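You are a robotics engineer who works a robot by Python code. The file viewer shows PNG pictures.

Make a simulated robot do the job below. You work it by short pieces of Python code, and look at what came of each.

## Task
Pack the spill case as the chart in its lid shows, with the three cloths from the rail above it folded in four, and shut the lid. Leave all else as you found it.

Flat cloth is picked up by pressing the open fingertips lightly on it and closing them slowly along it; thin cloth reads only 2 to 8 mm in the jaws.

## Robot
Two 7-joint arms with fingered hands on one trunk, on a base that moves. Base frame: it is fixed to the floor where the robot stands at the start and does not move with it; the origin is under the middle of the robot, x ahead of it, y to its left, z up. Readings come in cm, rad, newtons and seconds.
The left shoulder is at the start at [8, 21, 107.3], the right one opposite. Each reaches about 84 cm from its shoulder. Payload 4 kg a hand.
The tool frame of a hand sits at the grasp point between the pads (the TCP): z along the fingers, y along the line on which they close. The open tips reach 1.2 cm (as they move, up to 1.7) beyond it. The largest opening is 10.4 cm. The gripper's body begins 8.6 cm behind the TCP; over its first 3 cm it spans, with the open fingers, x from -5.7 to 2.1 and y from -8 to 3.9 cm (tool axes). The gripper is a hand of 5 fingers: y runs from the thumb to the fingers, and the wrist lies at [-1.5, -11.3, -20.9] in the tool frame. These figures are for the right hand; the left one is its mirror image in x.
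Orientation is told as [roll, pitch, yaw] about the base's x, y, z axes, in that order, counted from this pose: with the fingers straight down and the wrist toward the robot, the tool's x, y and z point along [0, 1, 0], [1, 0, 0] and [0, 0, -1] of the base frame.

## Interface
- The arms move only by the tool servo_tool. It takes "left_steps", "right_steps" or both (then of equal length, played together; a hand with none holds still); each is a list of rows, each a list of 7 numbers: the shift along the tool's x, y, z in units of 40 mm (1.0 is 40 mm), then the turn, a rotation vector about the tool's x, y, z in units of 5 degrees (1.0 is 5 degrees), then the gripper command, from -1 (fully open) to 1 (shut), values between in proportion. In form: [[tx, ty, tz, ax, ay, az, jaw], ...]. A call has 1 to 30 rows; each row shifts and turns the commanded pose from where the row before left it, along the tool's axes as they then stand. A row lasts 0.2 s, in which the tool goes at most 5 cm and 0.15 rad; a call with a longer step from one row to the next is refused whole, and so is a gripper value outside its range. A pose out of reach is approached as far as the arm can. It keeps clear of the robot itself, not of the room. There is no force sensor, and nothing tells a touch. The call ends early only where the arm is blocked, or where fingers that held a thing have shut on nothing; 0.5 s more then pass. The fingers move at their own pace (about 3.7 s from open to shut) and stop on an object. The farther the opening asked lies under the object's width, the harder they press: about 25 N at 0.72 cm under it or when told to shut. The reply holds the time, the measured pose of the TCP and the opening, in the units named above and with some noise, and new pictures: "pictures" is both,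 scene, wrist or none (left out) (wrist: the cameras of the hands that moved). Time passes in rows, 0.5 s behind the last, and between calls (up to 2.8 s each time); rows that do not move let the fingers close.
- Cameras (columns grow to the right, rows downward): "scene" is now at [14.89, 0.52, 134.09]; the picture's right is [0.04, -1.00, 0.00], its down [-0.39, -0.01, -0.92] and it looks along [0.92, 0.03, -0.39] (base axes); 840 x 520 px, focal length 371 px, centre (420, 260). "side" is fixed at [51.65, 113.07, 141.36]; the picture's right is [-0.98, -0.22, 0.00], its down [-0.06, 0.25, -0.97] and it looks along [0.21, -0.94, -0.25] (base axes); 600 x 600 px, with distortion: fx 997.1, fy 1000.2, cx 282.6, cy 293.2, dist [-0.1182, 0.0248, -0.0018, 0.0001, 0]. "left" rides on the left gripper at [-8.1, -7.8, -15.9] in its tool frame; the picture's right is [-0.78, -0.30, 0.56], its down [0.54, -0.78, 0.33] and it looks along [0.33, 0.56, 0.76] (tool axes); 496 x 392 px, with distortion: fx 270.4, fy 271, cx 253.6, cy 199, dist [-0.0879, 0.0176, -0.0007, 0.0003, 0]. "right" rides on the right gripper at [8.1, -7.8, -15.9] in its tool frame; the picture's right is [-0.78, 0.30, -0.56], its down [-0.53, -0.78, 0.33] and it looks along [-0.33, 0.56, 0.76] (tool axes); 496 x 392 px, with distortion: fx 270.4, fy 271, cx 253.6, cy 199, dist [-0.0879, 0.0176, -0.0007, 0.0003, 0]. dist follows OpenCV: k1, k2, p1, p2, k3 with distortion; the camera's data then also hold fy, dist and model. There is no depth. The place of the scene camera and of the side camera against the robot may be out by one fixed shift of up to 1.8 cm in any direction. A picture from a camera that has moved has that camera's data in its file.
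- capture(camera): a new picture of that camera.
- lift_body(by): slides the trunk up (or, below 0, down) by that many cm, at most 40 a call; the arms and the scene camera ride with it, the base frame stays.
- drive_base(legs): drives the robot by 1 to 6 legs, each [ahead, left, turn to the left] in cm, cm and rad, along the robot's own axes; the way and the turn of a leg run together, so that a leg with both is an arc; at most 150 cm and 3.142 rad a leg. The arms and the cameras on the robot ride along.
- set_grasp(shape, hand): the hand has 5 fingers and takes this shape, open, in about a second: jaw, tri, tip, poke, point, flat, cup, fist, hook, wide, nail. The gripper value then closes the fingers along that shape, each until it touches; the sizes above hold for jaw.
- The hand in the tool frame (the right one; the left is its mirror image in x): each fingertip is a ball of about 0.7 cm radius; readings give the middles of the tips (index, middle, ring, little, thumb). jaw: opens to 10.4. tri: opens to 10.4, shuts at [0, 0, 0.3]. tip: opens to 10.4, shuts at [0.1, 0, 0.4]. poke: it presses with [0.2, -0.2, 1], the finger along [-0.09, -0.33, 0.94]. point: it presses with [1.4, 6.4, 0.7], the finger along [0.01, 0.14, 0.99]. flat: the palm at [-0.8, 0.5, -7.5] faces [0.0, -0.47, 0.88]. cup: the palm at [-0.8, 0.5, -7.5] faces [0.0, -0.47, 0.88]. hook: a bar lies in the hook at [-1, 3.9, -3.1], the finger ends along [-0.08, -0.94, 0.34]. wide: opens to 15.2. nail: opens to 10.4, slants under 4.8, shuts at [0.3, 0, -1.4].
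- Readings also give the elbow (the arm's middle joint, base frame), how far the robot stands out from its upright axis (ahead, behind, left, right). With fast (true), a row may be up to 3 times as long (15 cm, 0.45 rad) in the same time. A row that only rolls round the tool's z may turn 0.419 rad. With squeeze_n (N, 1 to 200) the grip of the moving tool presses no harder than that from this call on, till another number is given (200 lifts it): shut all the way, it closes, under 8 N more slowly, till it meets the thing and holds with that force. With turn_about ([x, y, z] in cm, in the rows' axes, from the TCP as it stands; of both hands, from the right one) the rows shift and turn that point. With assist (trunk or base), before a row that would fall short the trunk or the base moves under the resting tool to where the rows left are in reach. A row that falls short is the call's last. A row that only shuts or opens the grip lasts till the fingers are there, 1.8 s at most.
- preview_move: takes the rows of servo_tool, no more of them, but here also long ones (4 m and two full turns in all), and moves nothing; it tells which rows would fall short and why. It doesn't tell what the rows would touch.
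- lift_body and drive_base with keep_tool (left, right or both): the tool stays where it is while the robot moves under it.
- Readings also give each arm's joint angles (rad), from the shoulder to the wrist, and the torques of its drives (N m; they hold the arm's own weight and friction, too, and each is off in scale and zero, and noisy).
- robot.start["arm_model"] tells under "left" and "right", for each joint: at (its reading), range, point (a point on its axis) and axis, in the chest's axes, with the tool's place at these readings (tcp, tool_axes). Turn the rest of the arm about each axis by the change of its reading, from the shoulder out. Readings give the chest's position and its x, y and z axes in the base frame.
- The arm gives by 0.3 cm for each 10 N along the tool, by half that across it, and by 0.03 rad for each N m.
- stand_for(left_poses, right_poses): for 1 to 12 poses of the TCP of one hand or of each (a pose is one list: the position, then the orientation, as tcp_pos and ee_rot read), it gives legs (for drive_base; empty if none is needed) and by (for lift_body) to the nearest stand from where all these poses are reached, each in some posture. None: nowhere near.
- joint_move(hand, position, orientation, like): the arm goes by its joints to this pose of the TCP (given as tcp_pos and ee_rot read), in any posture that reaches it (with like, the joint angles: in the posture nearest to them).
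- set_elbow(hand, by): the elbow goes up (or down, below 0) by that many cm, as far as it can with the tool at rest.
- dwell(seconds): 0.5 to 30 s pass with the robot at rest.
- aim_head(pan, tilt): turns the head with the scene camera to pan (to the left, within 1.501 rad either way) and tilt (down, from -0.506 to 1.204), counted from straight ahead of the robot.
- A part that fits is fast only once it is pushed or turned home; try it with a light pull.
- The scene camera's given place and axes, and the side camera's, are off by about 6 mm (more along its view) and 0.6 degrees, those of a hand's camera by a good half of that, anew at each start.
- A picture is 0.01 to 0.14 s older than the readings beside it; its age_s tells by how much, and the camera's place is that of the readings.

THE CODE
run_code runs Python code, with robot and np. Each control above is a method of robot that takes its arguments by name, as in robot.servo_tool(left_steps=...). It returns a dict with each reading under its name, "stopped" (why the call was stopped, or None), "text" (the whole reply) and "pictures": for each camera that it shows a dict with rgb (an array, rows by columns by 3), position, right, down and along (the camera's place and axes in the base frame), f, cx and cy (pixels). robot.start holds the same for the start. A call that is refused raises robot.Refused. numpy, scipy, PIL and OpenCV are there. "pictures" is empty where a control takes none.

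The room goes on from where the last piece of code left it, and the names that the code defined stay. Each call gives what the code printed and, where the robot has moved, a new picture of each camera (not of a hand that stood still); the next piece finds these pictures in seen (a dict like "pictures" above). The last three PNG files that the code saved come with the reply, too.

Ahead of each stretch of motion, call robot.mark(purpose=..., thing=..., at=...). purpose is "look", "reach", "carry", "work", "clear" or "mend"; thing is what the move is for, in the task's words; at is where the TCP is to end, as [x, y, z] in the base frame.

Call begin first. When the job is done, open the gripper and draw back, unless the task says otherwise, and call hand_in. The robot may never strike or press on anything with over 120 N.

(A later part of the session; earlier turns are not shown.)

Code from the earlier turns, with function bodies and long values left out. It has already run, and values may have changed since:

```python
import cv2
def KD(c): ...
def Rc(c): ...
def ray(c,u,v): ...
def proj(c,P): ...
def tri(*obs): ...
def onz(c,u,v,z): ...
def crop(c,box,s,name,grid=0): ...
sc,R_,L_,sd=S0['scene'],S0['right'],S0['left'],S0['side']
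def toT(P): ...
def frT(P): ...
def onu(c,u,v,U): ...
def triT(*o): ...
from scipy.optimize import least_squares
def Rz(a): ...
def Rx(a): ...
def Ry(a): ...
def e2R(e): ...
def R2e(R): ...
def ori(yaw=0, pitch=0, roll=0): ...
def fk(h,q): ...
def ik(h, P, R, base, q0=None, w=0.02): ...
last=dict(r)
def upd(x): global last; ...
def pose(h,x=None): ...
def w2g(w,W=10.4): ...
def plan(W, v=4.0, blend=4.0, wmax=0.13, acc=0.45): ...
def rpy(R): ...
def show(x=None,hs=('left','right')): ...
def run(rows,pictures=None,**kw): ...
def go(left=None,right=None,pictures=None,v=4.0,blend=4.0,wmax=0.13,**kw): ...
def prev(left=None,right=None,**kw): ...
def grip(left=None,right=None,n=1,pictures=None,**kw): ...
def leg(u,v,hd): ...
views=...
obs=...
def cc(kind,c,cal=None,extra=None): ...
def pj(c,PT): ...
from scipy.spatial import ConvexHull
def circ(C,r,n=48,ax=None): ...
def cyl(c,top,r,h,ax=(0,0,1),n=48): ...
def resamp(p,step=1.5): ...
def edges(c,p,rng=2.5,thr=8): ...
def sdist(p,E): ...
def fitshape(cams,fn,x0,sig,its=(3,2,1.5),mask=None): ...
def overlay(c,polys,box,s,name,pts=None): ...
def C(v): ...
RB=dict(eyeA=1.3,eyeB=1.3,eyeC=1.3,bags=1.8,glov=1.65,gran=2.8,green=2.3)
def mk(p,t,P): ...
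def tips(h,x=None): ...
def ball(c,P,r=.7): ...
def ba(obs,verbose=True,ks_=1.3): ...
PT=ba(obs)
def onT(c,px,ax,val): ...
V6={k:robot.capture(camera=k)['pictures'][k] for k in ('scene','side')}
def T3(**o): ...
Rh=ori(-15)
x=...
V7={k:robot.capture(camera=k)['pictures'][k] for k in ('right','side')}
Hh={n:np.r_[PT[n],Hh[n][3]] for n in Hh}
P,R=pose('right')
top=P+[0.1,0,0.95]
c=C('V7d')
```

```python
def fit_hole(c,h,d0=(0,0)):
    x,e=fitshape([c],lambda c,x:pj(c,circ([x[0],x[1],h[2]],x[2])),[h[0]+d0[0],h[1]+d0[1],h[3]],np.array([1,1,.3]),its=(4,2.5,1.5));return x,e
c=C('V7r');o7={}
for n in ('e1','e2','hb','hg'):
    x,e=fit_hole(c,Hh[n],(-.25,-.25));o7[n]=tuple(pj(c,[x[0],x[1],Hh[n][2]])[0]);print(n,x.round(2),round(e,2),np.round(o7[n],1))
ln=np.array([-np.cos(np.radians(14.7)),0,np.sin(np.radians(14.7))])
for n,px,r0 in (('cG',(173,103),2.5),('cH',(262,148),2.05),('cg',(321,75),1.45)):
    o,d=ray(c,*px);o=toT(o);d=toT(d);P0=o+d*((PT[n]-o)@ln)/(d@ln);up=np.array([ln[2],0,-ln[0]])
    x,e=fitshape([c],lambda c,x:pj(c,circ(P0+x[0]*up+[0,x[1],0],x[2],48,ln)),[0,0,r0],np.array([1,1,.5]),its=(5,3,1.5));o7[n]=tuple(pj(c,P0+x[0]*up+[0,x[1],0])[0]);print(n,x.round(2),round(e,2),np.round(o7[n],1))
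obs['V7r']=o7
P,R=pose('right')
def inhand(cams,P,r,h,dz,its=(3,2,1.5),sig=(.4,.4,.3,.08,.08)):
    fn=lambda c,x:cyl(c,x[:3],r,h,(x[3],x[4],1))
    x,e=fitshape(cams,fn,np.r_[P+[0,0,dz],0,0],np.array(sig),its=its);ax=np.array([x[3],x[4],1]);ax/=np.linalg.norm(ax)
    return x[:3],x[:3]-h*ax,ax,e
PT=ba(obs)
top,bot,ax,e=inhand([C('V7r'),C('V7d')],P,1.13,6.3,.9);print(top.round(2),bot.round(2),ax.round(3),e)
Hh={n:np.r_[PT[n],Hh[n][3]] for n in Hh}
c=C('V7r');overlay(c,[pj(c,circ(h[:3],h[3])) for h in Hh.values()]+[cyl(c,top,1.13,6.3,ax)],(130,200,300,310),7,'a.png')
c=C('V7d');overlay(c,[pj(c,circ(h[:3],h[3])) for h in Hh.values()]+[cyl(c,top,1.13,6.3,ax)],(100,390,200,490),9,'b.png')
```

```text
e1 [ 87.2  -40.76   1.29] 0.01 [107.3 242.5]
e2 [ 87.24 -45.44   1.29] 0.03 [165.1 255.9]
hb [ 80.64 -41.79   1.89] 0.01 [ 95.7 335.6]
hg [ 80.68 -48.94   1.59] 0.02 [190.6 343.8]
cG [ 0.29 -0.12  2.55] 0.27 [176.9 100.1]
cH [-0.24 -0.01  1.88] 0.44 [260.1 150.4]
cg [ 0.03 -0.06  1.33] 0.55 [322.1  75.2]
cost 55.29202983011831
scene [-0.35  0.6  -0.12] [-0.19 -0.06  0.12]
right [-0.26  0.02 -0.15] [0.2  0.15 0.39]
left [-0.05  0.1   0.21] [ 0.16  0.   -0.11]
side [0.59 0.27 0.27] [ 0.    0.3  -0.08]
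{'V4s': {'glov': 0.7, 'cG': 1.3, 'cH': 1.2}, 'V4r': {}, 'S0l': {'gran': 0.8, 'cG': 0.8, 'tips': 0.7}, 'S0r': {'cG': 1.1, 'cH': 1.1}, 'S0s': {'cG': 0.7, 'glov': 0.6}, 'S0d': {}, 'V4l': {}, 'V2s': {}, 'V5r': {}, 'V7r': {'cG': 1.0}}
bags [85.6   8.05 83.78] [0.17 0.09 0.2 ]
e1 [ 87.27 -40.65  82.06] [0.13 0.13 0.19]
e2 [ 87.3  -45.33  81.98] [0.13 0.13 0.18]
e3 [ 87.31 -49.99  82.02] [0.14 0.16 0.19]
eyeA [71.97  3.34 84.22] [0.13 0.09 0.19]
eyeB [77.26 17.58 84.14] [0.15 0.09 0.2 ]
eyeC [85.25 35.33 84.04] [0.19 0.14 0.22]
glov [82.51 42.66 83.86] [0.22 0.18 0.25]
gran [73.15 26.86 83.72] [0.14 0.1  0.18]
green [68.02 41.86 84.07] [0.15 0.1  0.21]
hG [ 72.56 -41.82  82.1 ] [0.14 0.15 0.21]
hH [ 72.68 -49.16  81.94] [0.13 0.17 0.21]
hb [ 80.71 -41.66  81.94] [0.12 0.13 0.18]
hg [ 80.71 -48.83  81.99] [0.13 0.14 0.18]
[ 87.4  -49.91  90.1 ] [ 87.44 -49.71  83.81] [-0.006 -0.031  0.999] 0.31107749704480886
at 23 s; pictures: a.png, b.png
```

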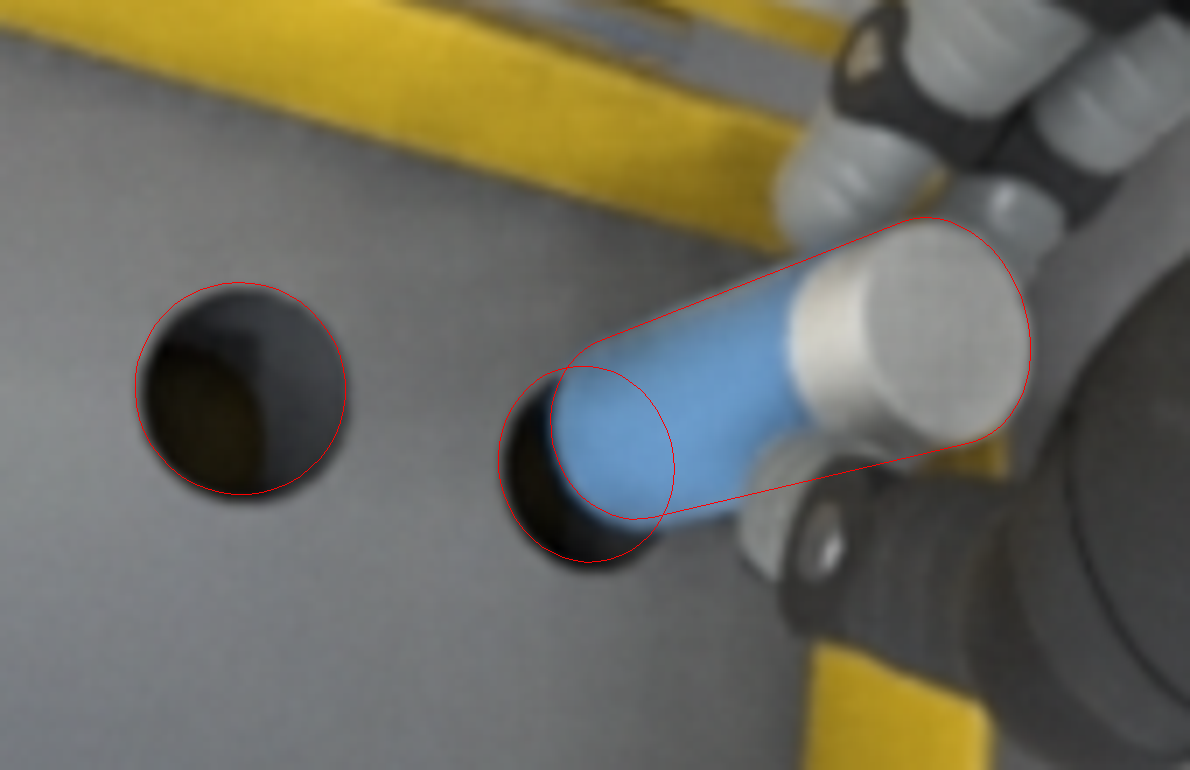

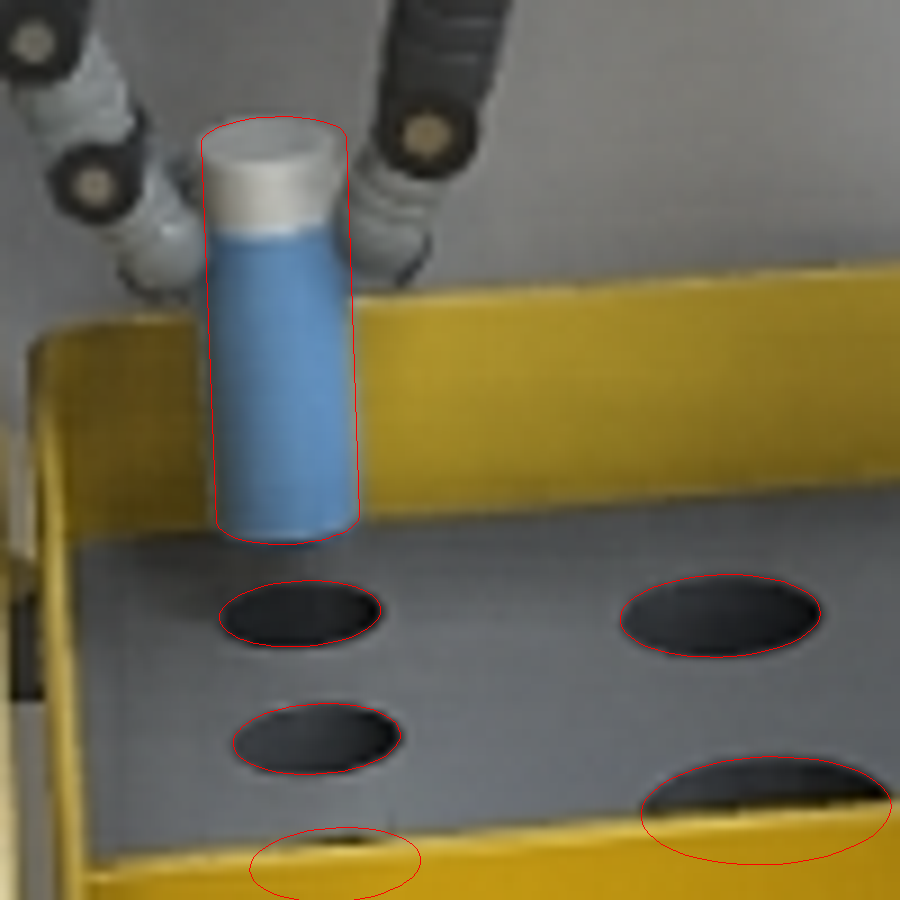

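```python
c=C('V7r');im=c['rgb'].astype(float)
for n,px,r0 in (('cG',(173,103),2.5),('cH',(262,148),2.05),('cg',(321,75),1.45)):
    col=im[px[1]-3:px[1]+4,px[0]-3:px[0]+4].mean((0,1));m=(np.linalg.norm(im-col,axis=2)<28).astype(np.uint8)
    _,lab=cv2.connectedComponents(m);m=(lab==lab[px[1],px[0]]).astype(np.uint8);E=max(cv2.findContours(m,cv2.RETR_EXTERNAL,cv2.CHAIN_APPROX_NONE)[0],key=len)[:,0].astype(float)
    o,d=ray(c,*px);o=toT(o);d=toT(d);P0=o+d*((PT[n]-o)@ln)/(d@ln)
    fn=lambda c,x:pj(c,circ(P0+x[0]*up+[0,x[1],0],x[2],48,ln))
    s=least_squares(lambda x:sdist(fn(c,x),E),[0,0,r0],loss='soft_l1');x=s.x
    o7[n]=tuple(pj(c,P0+x[0]*up+[0,x[1],0])[0]);print(n,x.round(2),np.abs(s.fun).mean().round(2),np.round(o7[n],1))
PT=ba(obs);Hh={n:np.r_[PT[n],Hh[n][3]] for n in Hh}
top,bot,ax,e=inhand([C('V7r'),C('V7d')],P,1.1,6.3,.9);print(top.round(2),bot.round(2),ax.round(3),e)
c=C('V7r')
for n in ('e1','e2','hb','hg'): print(n,fit_hole(c,Hh[n])[0].round(2),Hh[n].round(2))
top,bot,ax,e=inhand([C('V7r')],P,1.1,6.3,.9,sig=(.4,.4,.02,.08,.08));print(top.round(2),bot.round(2),ax.round(3),e)
c=C('V7r');overlay(c,[pj(c,circ(h[:3],h[3])) for h in Hh.values()]+[cyl(c,top,1.1,6.3,ax)],(130,200,300,310),7,'a.png')
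```

```text
cG [-0.25 -0.1   2.23] 1.93 [173.  106.9]
cH [-0.06 -0.11  1.69] 1.35 [262.8 149.2]
cg [-0.08 -0.06  1.19] 1.07 [320.8  76.8]
cost 29.877715338066743
scene [-0.33  0.7  -0.19] [-0.13 -0.1   0.18]
right [-0.25 -0.05 -0.26] [0.04 0.08 0.42]
left [-0.04  0.07  0.2 ] [ 0.08 -0.   -0.05]
side [0.48 0.26 0.02] [-0.01  0.37 -0.09]
{'V4s': {'glov': 0.7}, 'V4r': {}, 'S0l': {'gran': 0.8, 'tips': 0.7}, 'S0r': {'tips': 0.6}, 'S0s': {'glov': 0.6}, 'S0d': {}, 'V4l': {}, 'V2s': {}, 'V5r': {}, 'V7r': {}}
bags [85.55  8.08 83.8 ] [0.17 0.09 0.2 ]
e1 [ 87.27 -40.59  81.98] [0.14 0.12 0.19]
e2 [ 87.29 -45.3   81.9 ] [0.14 0.13 0.18]
e3 [ 87.27 -49.97  81.94] [0.15 0.15 0.19]
eyeA [71.89  3.37 84.25] [0.13 0.09 0.19]
eyeB [77.2  17.63 84.17] [0.15 0.09 0.2 ]
eyeC [85.23 35.38 84.07] [0.19 0.14 0.22]
glov [82.48 42.71 83.89] [0.22 0.18 0.25]
gran [73.11 26.92 83.72] [0.14 0.1  0.18]
green [67.98 41.91 84.11] [0.15 0.1  0.21]
hG [ 72.51 -41.78  82.05] [0.14 0.15 0.21]
hH [ 72.63 -49.12  81.86] [0.13 0.17 0.21]
hb [ 80.65 -41.59  81.89] [0.13 0.12 0.18]
hg [ 80.65 -48.81  81.91] [0.13 0.14 0.18]
[ 87.45 -50.03  90.03] [ 87.32 -49.68  83.74] [ 0.021 -0.056  0.998] 0.23613165677186512
e1 [ 87.2  -40.68   1.3 ] [ 87.27 -40.59  81.98   1.28]
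e2 [ 87.21 -45.39   1.3 ] [ 87.29 -45.3   81.9    1.29]
hb [ 80.58 -41.68   1.91] [ 80.65 -41.59  81.89   1.9 ]
hg [ 80.58 -48.89   1.6 ] [ 80.65 -48.81  81.91   1.59]
[ 87.34 -49.84  90.25] [ 87.26 -49.6   83.96] [ 0.013 -0.037  0.999] 0.18436160165811427
at 23 s; pictures: a.png
```

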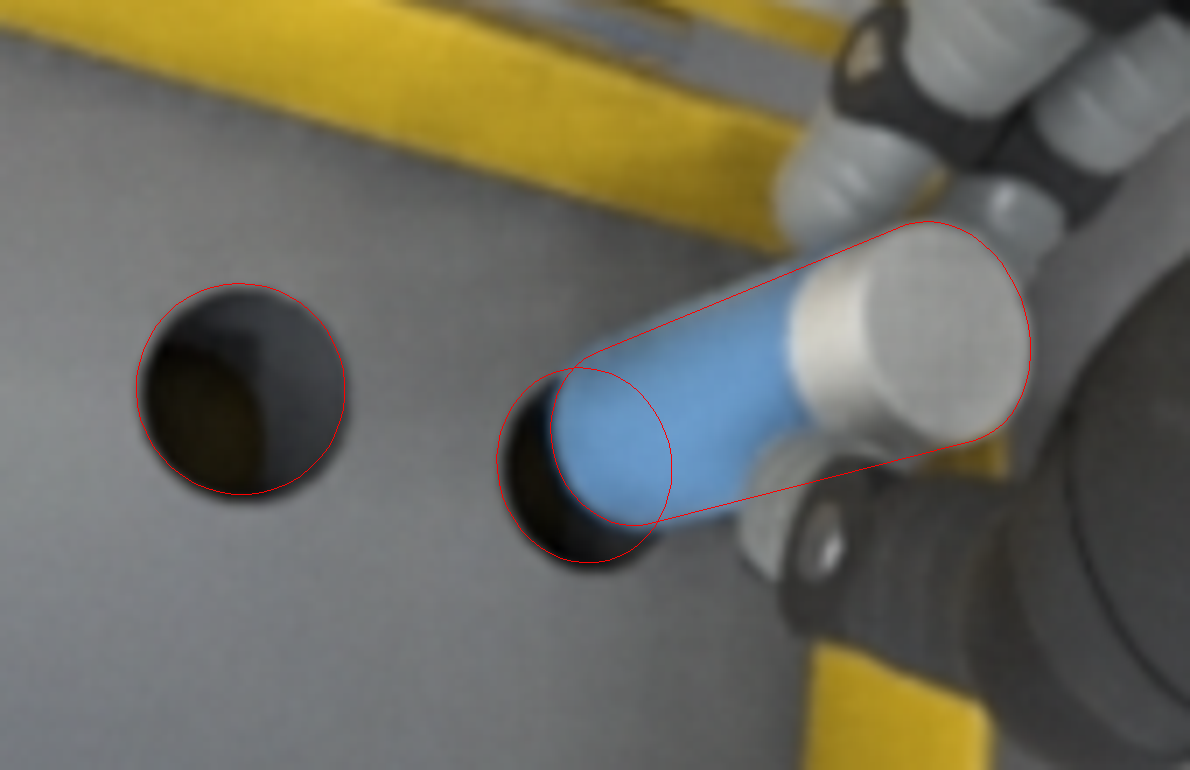

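```python
P,R=pose('right')
x=go(right=[(P+[-0.1,-0.33,-1.5],Rh,None)],v=1.0);show(hs=['right'])
def look(k): return cc(k,robot.capture(camera=k)['pictures'][k])
c=look('right');d_=look('side');P,R=pose('right')
top,bot,ax,e=inhand([c,d_],P,1.1,6.3,.9);print(top.round(2),bot.round(2),ax.round(3),e)
for n in ('e1','e2','hg'): print(n,(fit_hole(c,Hh[n])[0][:2]-Hh[n][:2]).round(2))
overlay(c,[pj(c,circ(h[:3],h[3])) for h in Hh.values()],(130,200,300,310),7,'a.png')
overlay(d_,[],(100,390,200,490),9,'b.png')
```

```text
right T [ 87.29 -50.13  87.6 ] ypr [-14.7  -0.    0. ] w 1.63 q [0.578, 1.244, 1.297, 0.623, -0.593, -1.1, -1.087] elb [ 66. -20. 111.]
base [33.1 14. ] 0.01 chest z 121.3 t 24.4
[ 87.41 -50.39  88.44] [ 87.31 -49.99  82.15] [ 0.015 -0.064  0.998] 0.2896597032092755
e1 [-0.07 -0.1 ]
e2 [-0.06 -0.11]
hg [-0.07 -0.1 ]
at 24 s; pictures: scene, right, side, a.png, b.png
```

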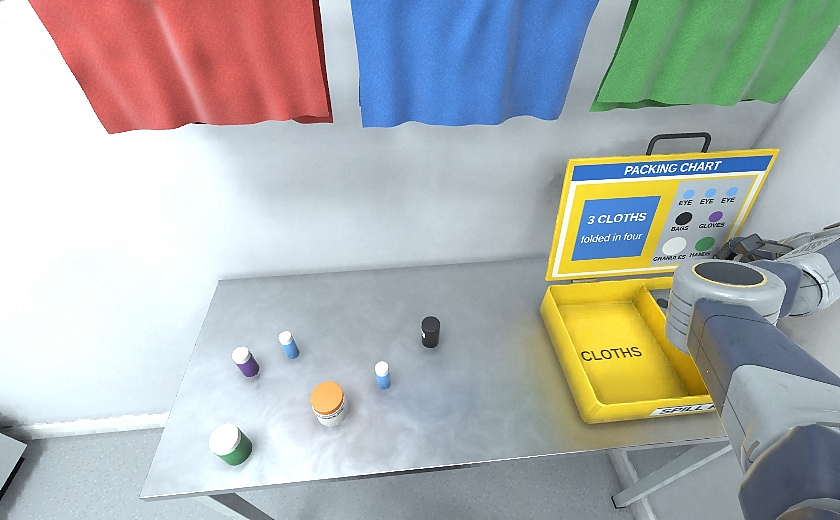

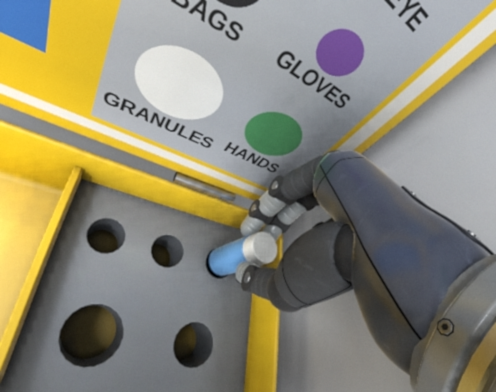

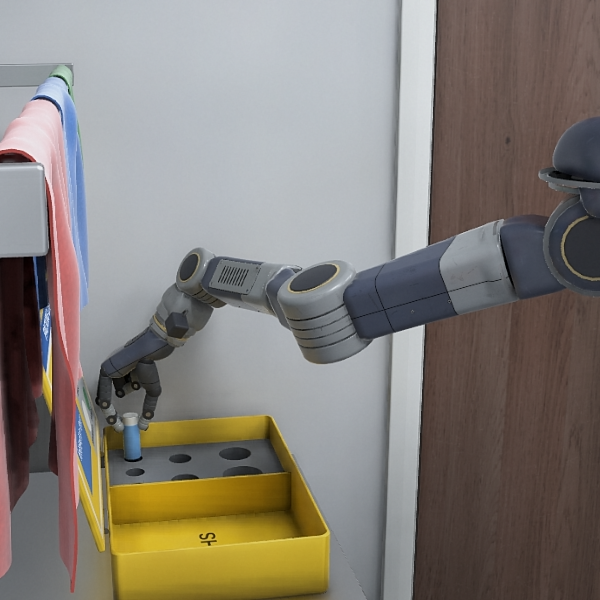

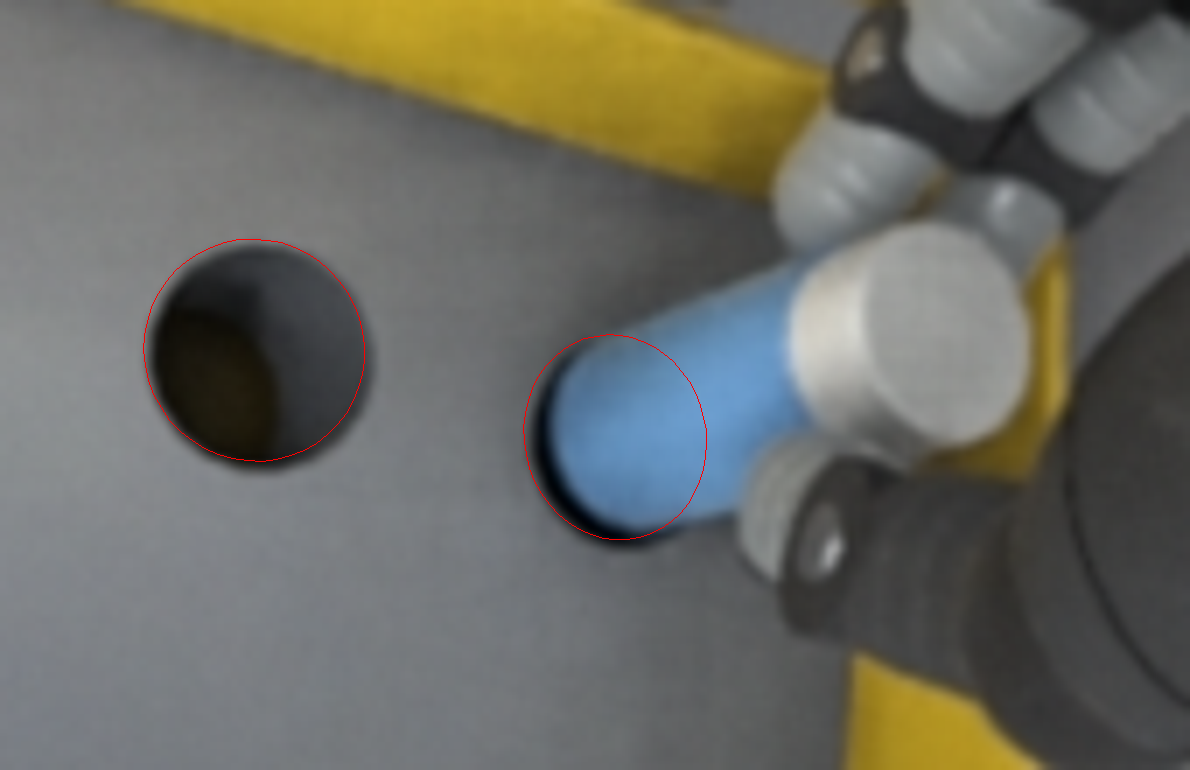

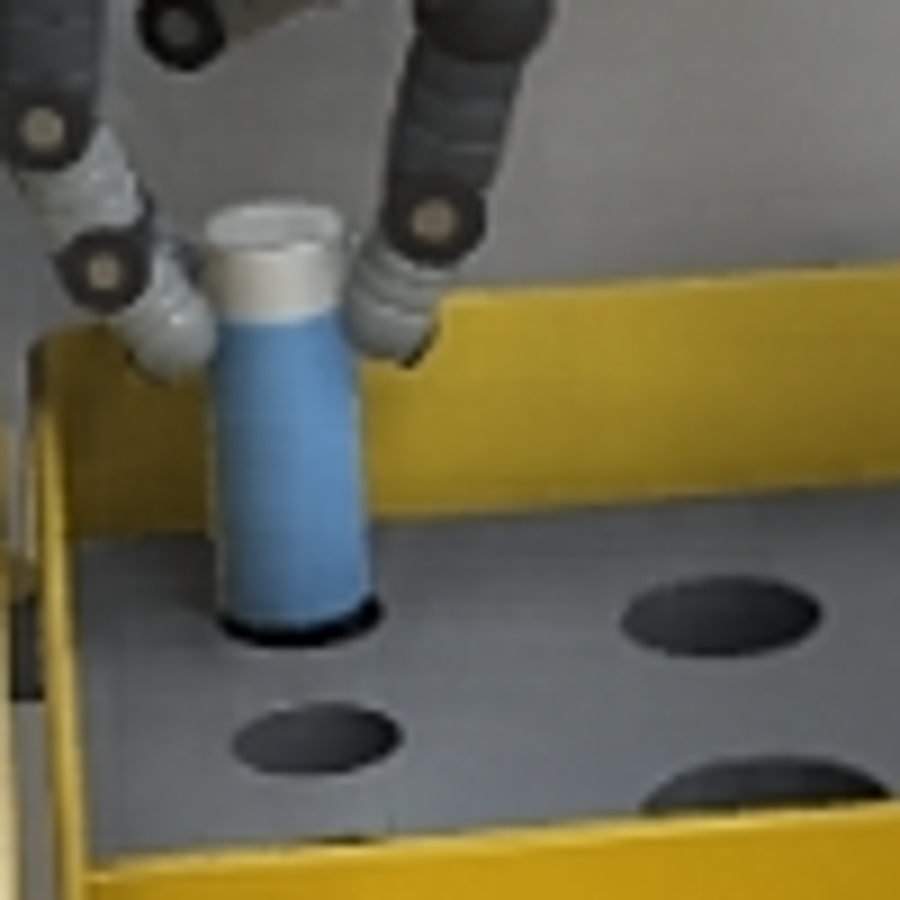

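```python
P,R=pose('right')
x=go(right=[(P+[-0.1,0,-0.3],Rh,None),([P[0]-0.1,P[1]+0.12,84.1],Rh,None)],v=0.8,blend=.2);show(hs=['right']);print(x['right_fingertips'])
c=look('right');d_=look('side')
overlay(c,[],(130,170,330,320),6,'a.png')
overlay(d_,[],(80,380,200,500),8,'b.png')
```

```text
right T [ 87.02 -50.14  84.34] ypr [-15.4   0.4  -0.2] w 1.66 q [0.602, 1.192, 1.3, 0.567, -0.562, -1.021, -1.1] elb [ 65. -21. 110.]
base [33. 14.] 0.01 chest z 121.31 t 25.9
[[0.82, 1.45, 0.36], [-0.91, 1.31, 0.37], [-2.46, -0.36, -6.55], [-3.68, -0.48, -6.96], [-0.03, -1.82, 0.41]]
at 26 s; pictures: scene, right, side, a.png, b.png
```

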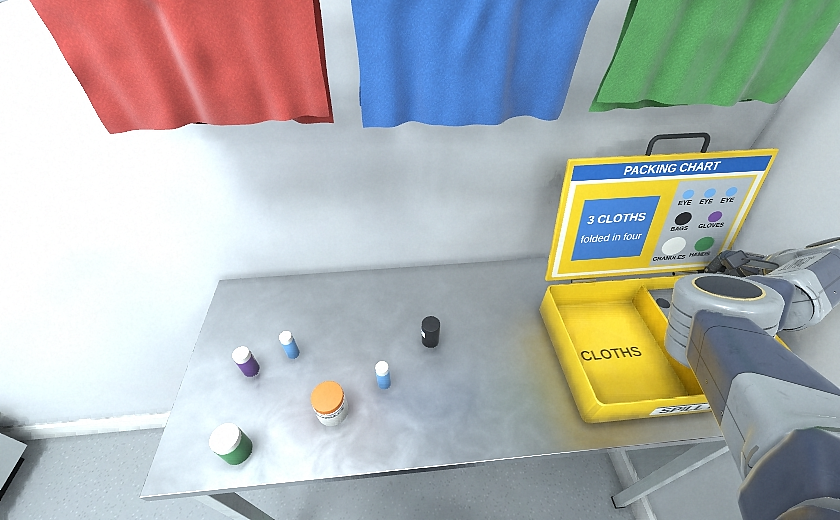

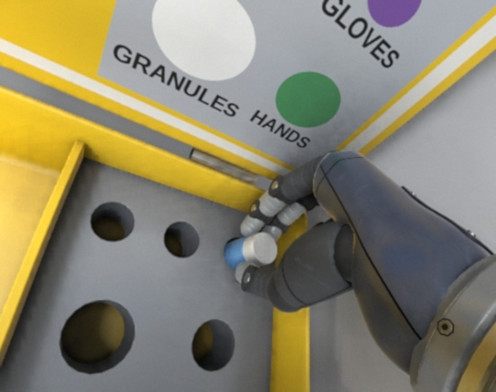

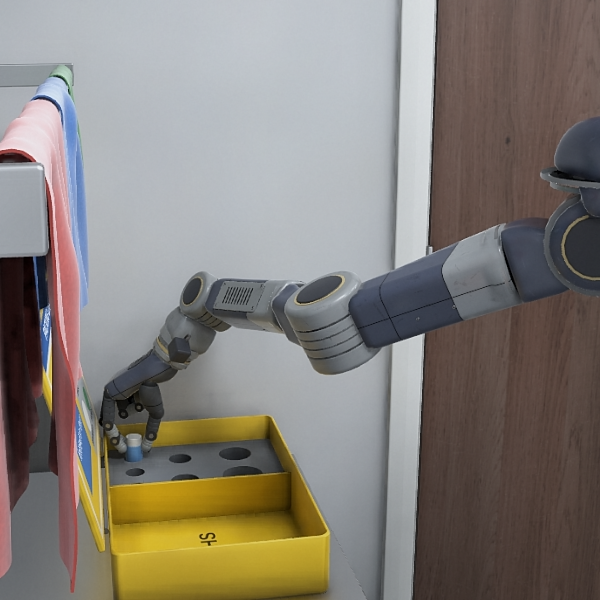

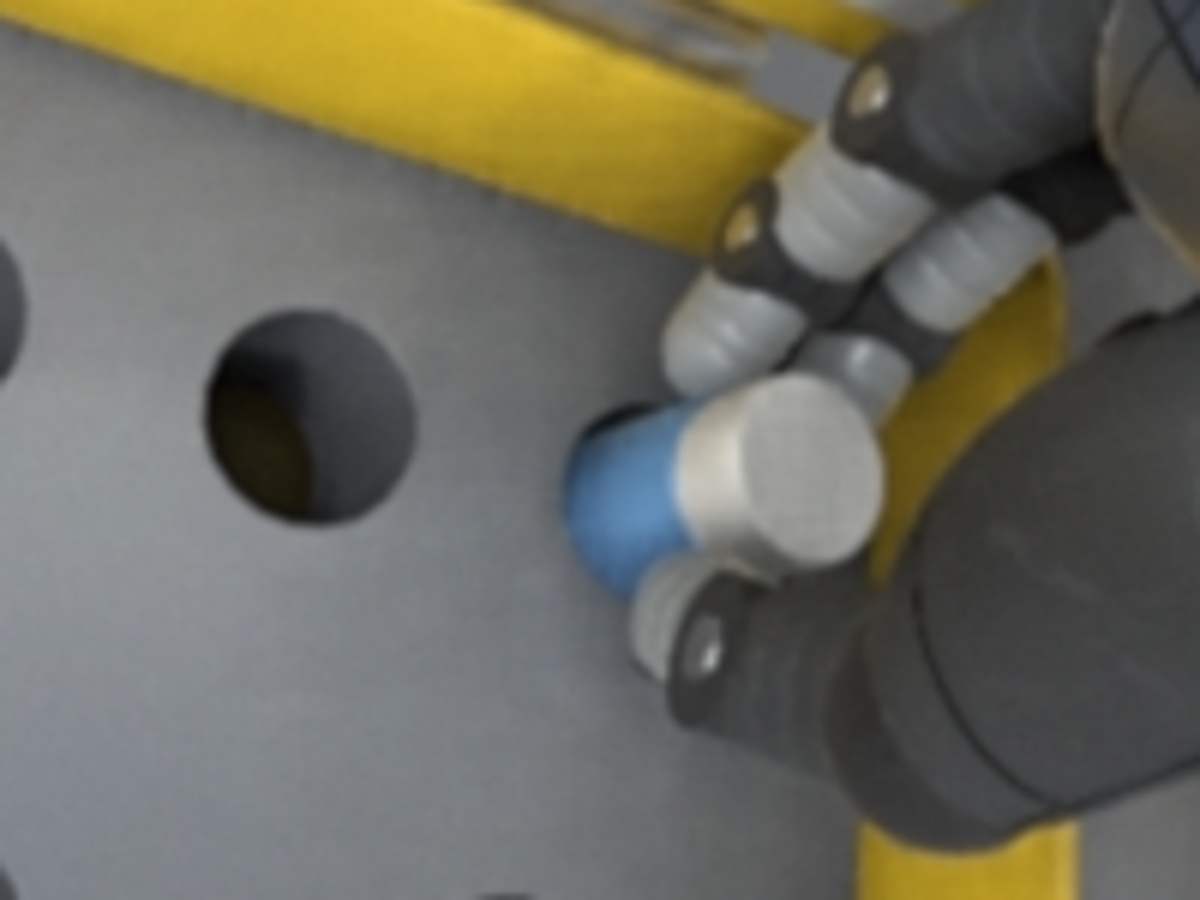

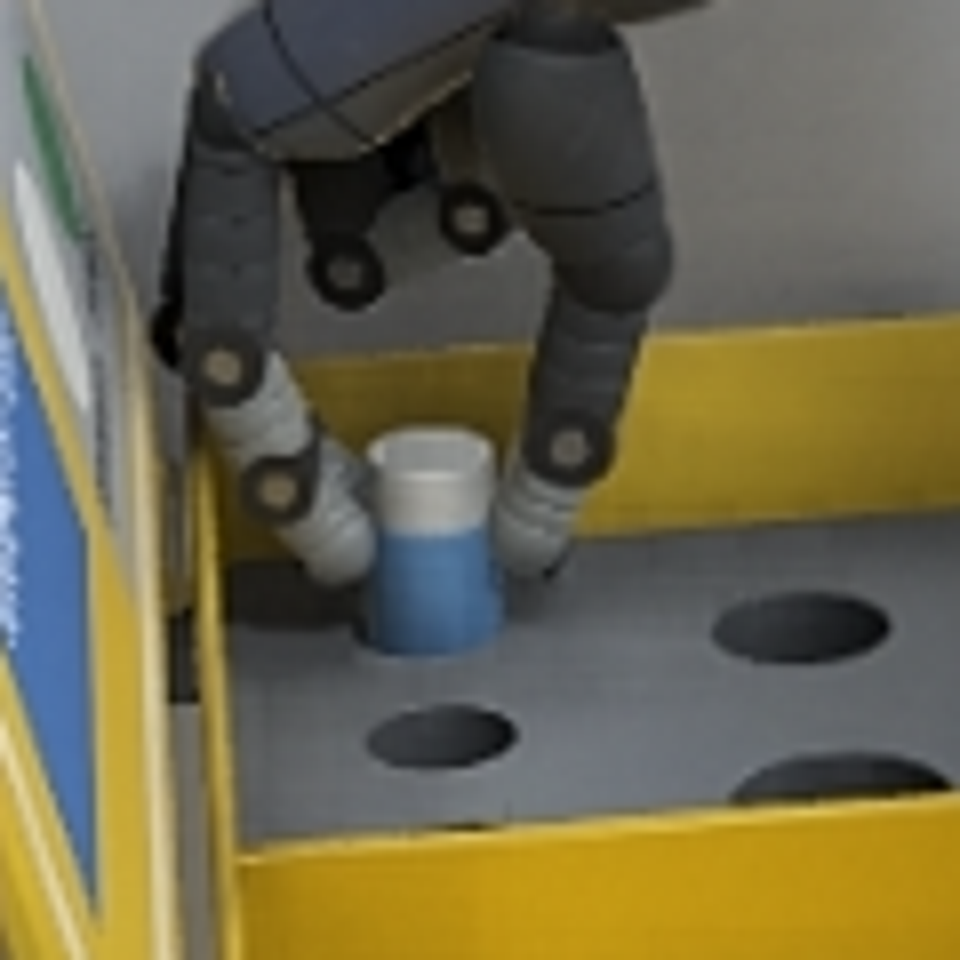

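```python
mk('clear','eye wash bottle',[86.5,-50,90])
x=grip(right=2.5);show(hs=['right'])
P,R=pose('right')
BT={n:PT[n].copy() for n in RB};RB=dict(eyeA=1.1,eyeB=1.1,eyeC=1.1,bags=1.7,glov=1.4,gran=2.6,green=2.1)
b=BT['eyeB'];Rg=ori(20)
mk('reach','eye wash bottle',[b[0],b[1],83.3])
x=go(right=[(P+[0,0,4],Rh,2.5),([83,-44,91],Rh,3),([77,5,91],ori(12),4.2),([b[0],b[1],90.5],Rg,4.2),([b[0],b[1],86.5],Rg,4.2)],v=[2,4,4.5,4,2]);show(hs=['right'])
def fit_bottle(n,c):
    b=BT[n];x,e=fitshape([c],lambda c,x:cyl(c,[x[0],x[1],x[2]],RB[n],x[2]-77.9),b,np.array([1,1,.15]),its=(5,3,1.5));return x,e
c=look('right');xb,e=fit_bottle('eyeB',c);print(xb.round(2),e,b.round(2))
overlay(c,[cyl(c,xb,1.1,xb[2]-77.9)],(150,190,330,330),5,'a.png')
```

```text
right T [ 86.92 -50.09  84.29] ypr [-15.4   0.5  -0.2] w 2.21 q [0.6, 1.19, 1.302, 0.571, -0.559, -1.021, -1.103] elb [ 65. -21. 110.]
base [33. 14.] 0.01 chest z 121.3 t 27.2
right T [77.07 17.75 86.68] ypr [20.2 -0.6  0.5] w 4.13 q [-1.606, 1.084, 1.705, 1.773, -0.684, -1.025, -0.661] elb [ 38.  20. 107.]
base [33. 14.] 0.01 chest z 121.21 t 31.8
[77.17 17.72 84.34] 0.23694688235239048 [77.2  17.63 84.17]
at 32 s; pictures: scene, right, side, a.png
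```

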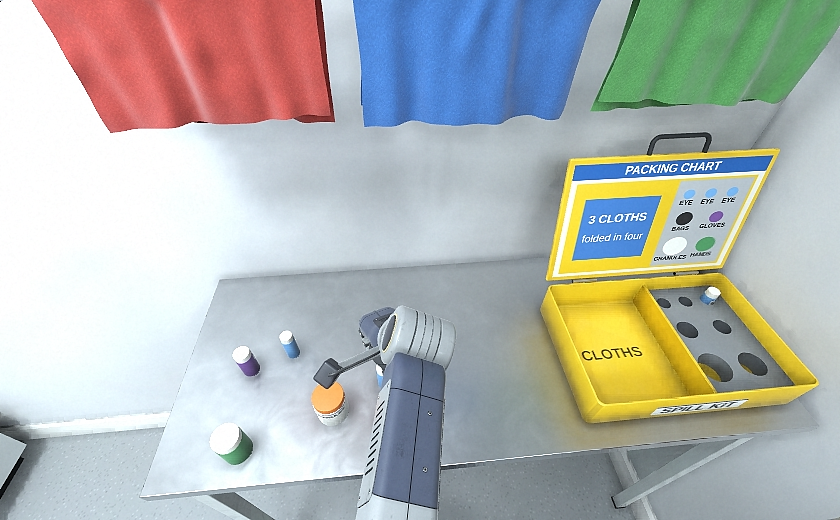

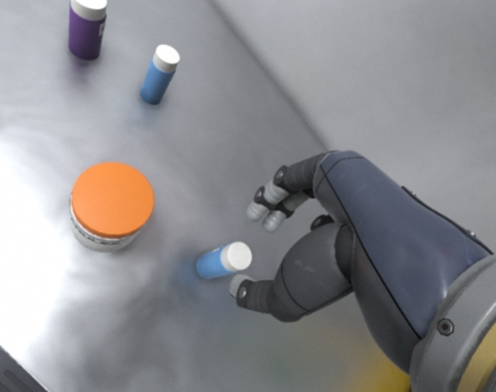

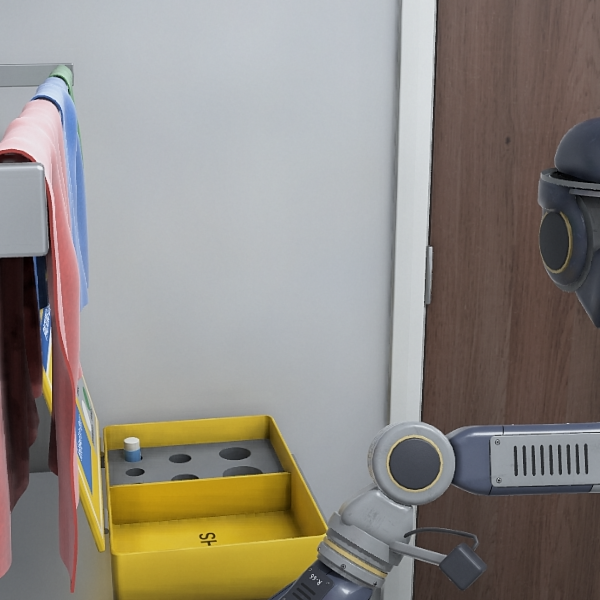

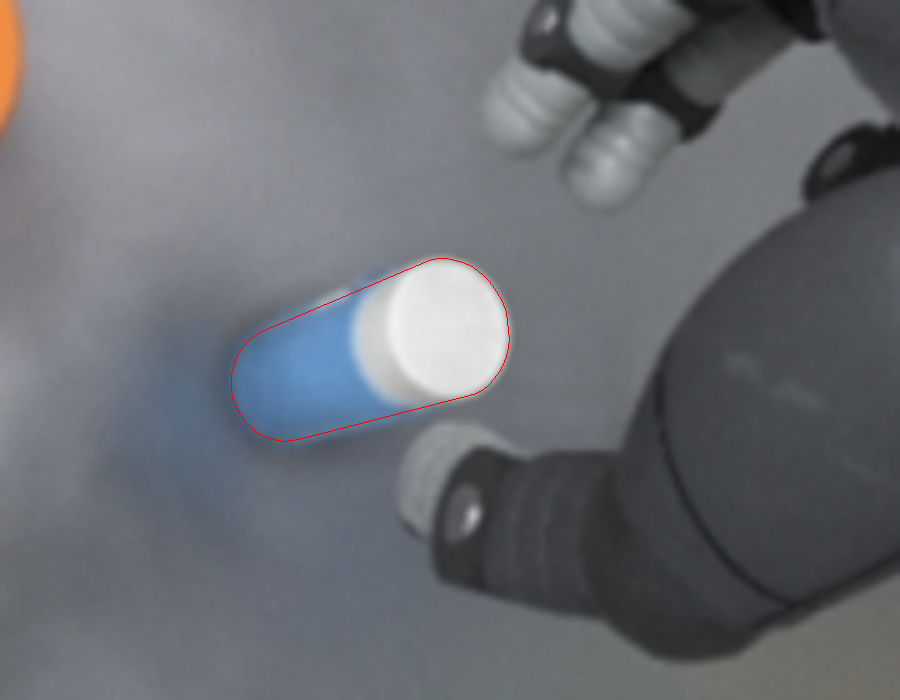

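```python
def pick(xy,Rg,wopen,z=83.3,sq=8):
    x=go(right=[([xy[0],xy[1],z+2.2],Rg,wopen),([xy[0],xy[1],z],Rg,wopen)],v=1.5,blend=1)
    x=grip(right=0,n=1,squeeze_n=sq);show(hs=['right']);print(x['right_fingertips'])
    return last['right_tcp_pos'][2]-77.9
def carry(hn,Rh,drop,mid):
    P,R=pose('right');h=Hh[hn]
    x=go(right=[([P[0],P[1],93.5],None,None)]+mid+[([h[0]-.5,h[1]+.3,93.5],Rh,None),([h[0],h[1]-.05,81.9+drop+0.7],Rh,None)],v=[3]+[4.3]*(len(mid)+1)+[2]);show(hs=['right'])
def cyl2(c,bot,r,rc,h,ax,hc=1.2):
    ax=np.array(ax,float)/np.linalg.norm(ax);bot=np.array(bot)
    p=pj(c,np.r_[circ(bot,r,48,ax),circ(bot+(h-hc)*ax,r,48,ax),circ(bot+h*ax,rc,48,ax)]);return p[ConvexHull(p).vertices]
def measure(hn,r,rc,h,drop,refs,box=(110,170,330,340)):
    c=look('right');d_=look('side');P,R=pose('right')
    fn=lambda c,x:cyl2(c,x[:3],r,rc,h,(x[3],x[4],1))
    x,e=fitshape([c,d_],fn,np.r_[P-[0,0,drop],0,0],np.array([.5,.5,.15,.06,.06]),its=(4,2.5,1.5))
    off=np.array([fit_hole(c,Hh[n])[0][:2]-Hh[n][:2] for n in refs]);o=np.median(off,0)
    dlt=Hh[hn][:2]+o-x[:2];print('foot',x[:3].round(2),'tilt',x[3:].round(3),'fit',round(e,2),'hole off',off.round(2).tolist(),'delta',dlt.round(2))
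    hh=Hh[hn]+np.r_[o,0,0]
    overlay(c,[pj(c,circ(hh[:3],hh[3])),fn(c,x)],box,5,'a.png')
    u0,v0=pj(d_,P)[0].astype(int);overlay(d_,[fn(d_,x)],(u0-50,v0-30,u0+50,v0+70),7,'b.png')
    return dlt,x[3:]
drop=pick([77.18,17.68],Rg,3.6)
mk('carry','eye wash bottle',[87.3,-45.3,84])
Rh=ori(-12);carry('e2',Rh,drop,[([78,-25,93.5],ori(-3),None)])
dlt,tl=measure('e2',1.17,1.1,6.3,drop,['e1','hb','hg'])
```

```text
right T [77.19 17.65 83.36] ypr [20.2  0.1  0.1] w 1.57 q [-1.625, 1.009, 1.759, 1.717, -0.604, -0.948, -0.654] elb [ 38.  19. 106.]
base [33.1 14. ] 0.01 chest z 121.21 t 34.6
[[0.87, 1.26, 0.37], [-0.87, 1.4, 0.4], [-2.51, -0.65, -6.11], [-3.56, -0.74, -6.72], [-0.07, -1.79, 0.28]]
right T [ 87.19 -45.42  88.2 ] ypr [-12.1   0.3   0.1] w 1.57 q [0.394, 1.213, 1.351, 0.885, -0.564, -1.204, -1.168] elb [ 68. -16. 110.]
base [33.1 14. ] 0.01 chest z 121.18 t 39.5
foot [ 87.23 -45.61  82.68] tilt [0.008 0.008] fit 0.24 hole off [[-0.06, -0.09], [-0.05, -0.1], [-0.06, -0.11]] delta [-0.    0.21]
at 40 s; pictures: scene, right, side, a.png, b.png
```

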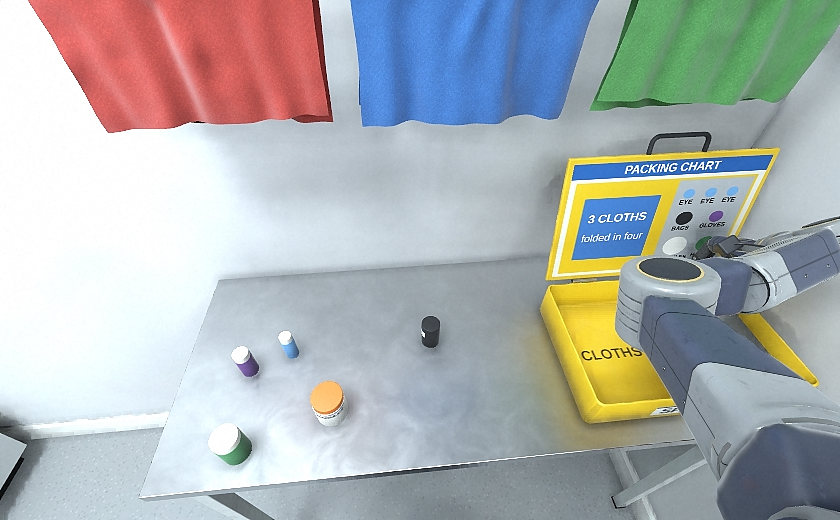

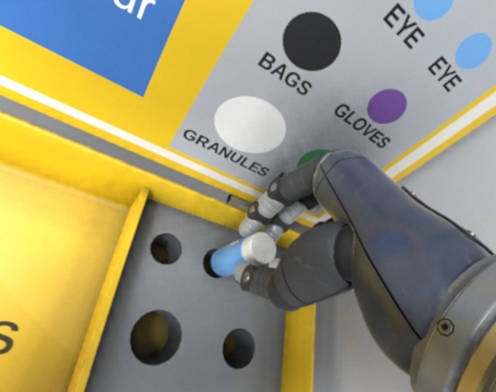

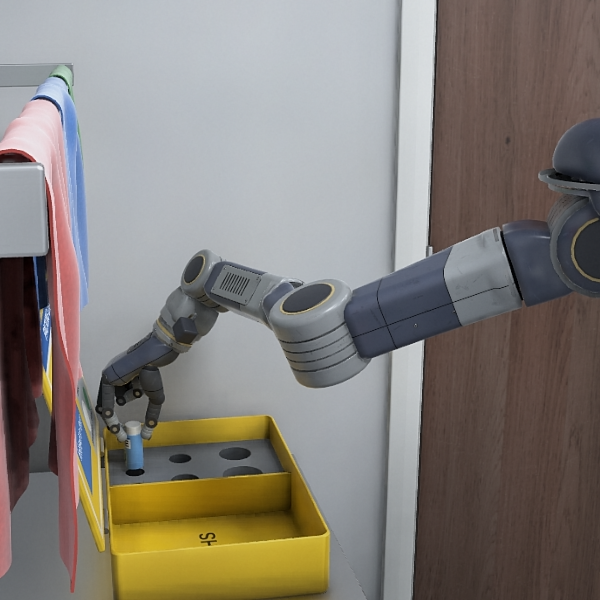

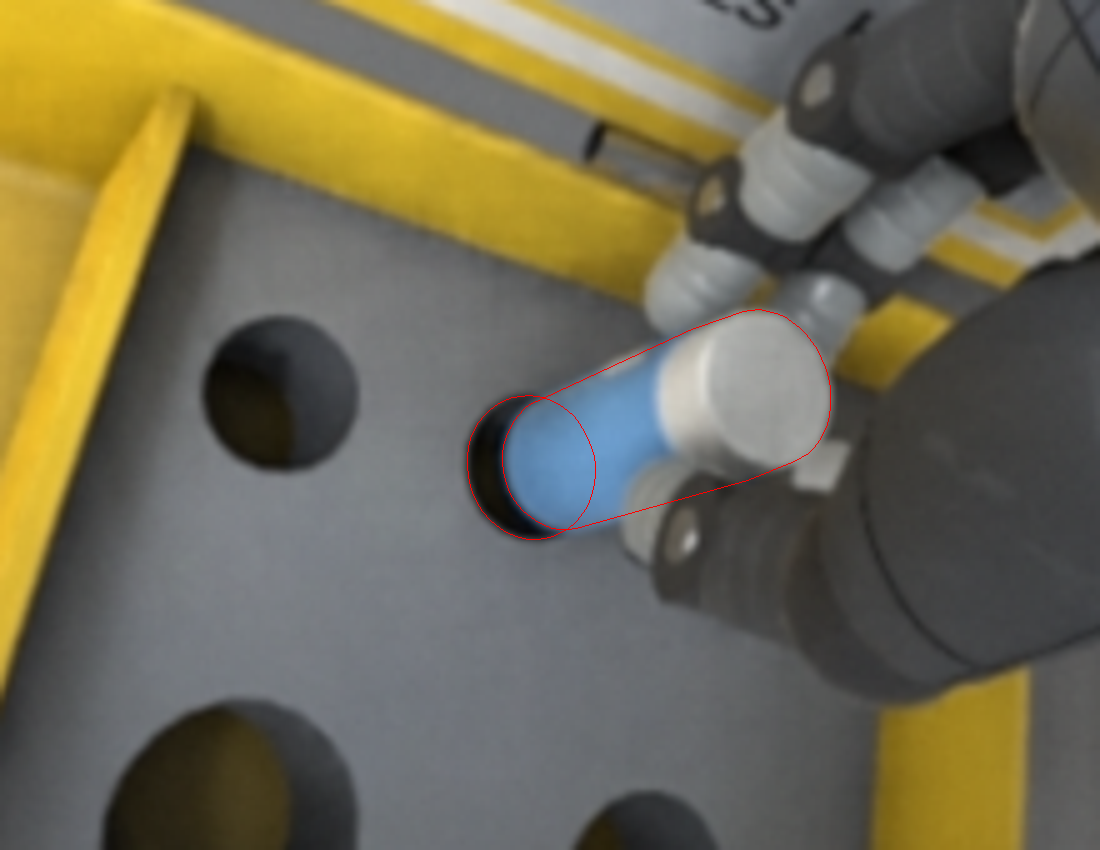

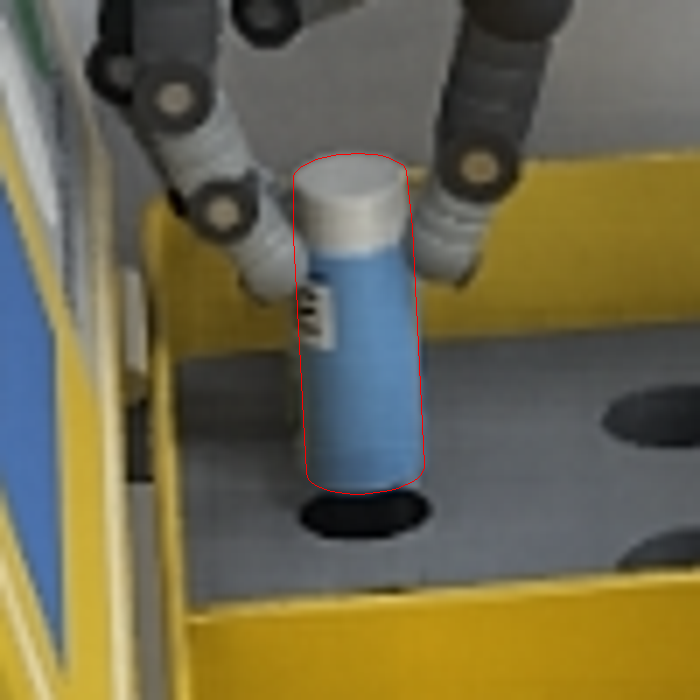

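```python
def insert(dlt,zf,Rh,tl=(0,0)):
    P,R=pose('right');d=np.r_[dlt,0]
    x=go(right=[(P+d+[0,0,-0.35],Rh,None),([P[0]+d[0]-1.5*tl[0],P[1]+d[1]-1.5*tl[1],zf],Rh,None)],v=[.4,.9],blend=.1);show(hs=['right'])
    c=look('right');overlay(c,[],(110,170,330,340),5,'a.png')
insert([0,0.18],84.4,Rh)
```

```text
right T [ 87.08 -45.36  84.71] ypr [-12.2   0.2  -0.1] w 1.5 q [0.417, 1.157, 1.356, 0.819, -0.527, -1.127, -1.18] elb [ 67. -16. 109.]
base [33. 14.] 0.01 chest z 121.19 t 41.0
at 41 s; pictures: scene, right, side, a.png
```

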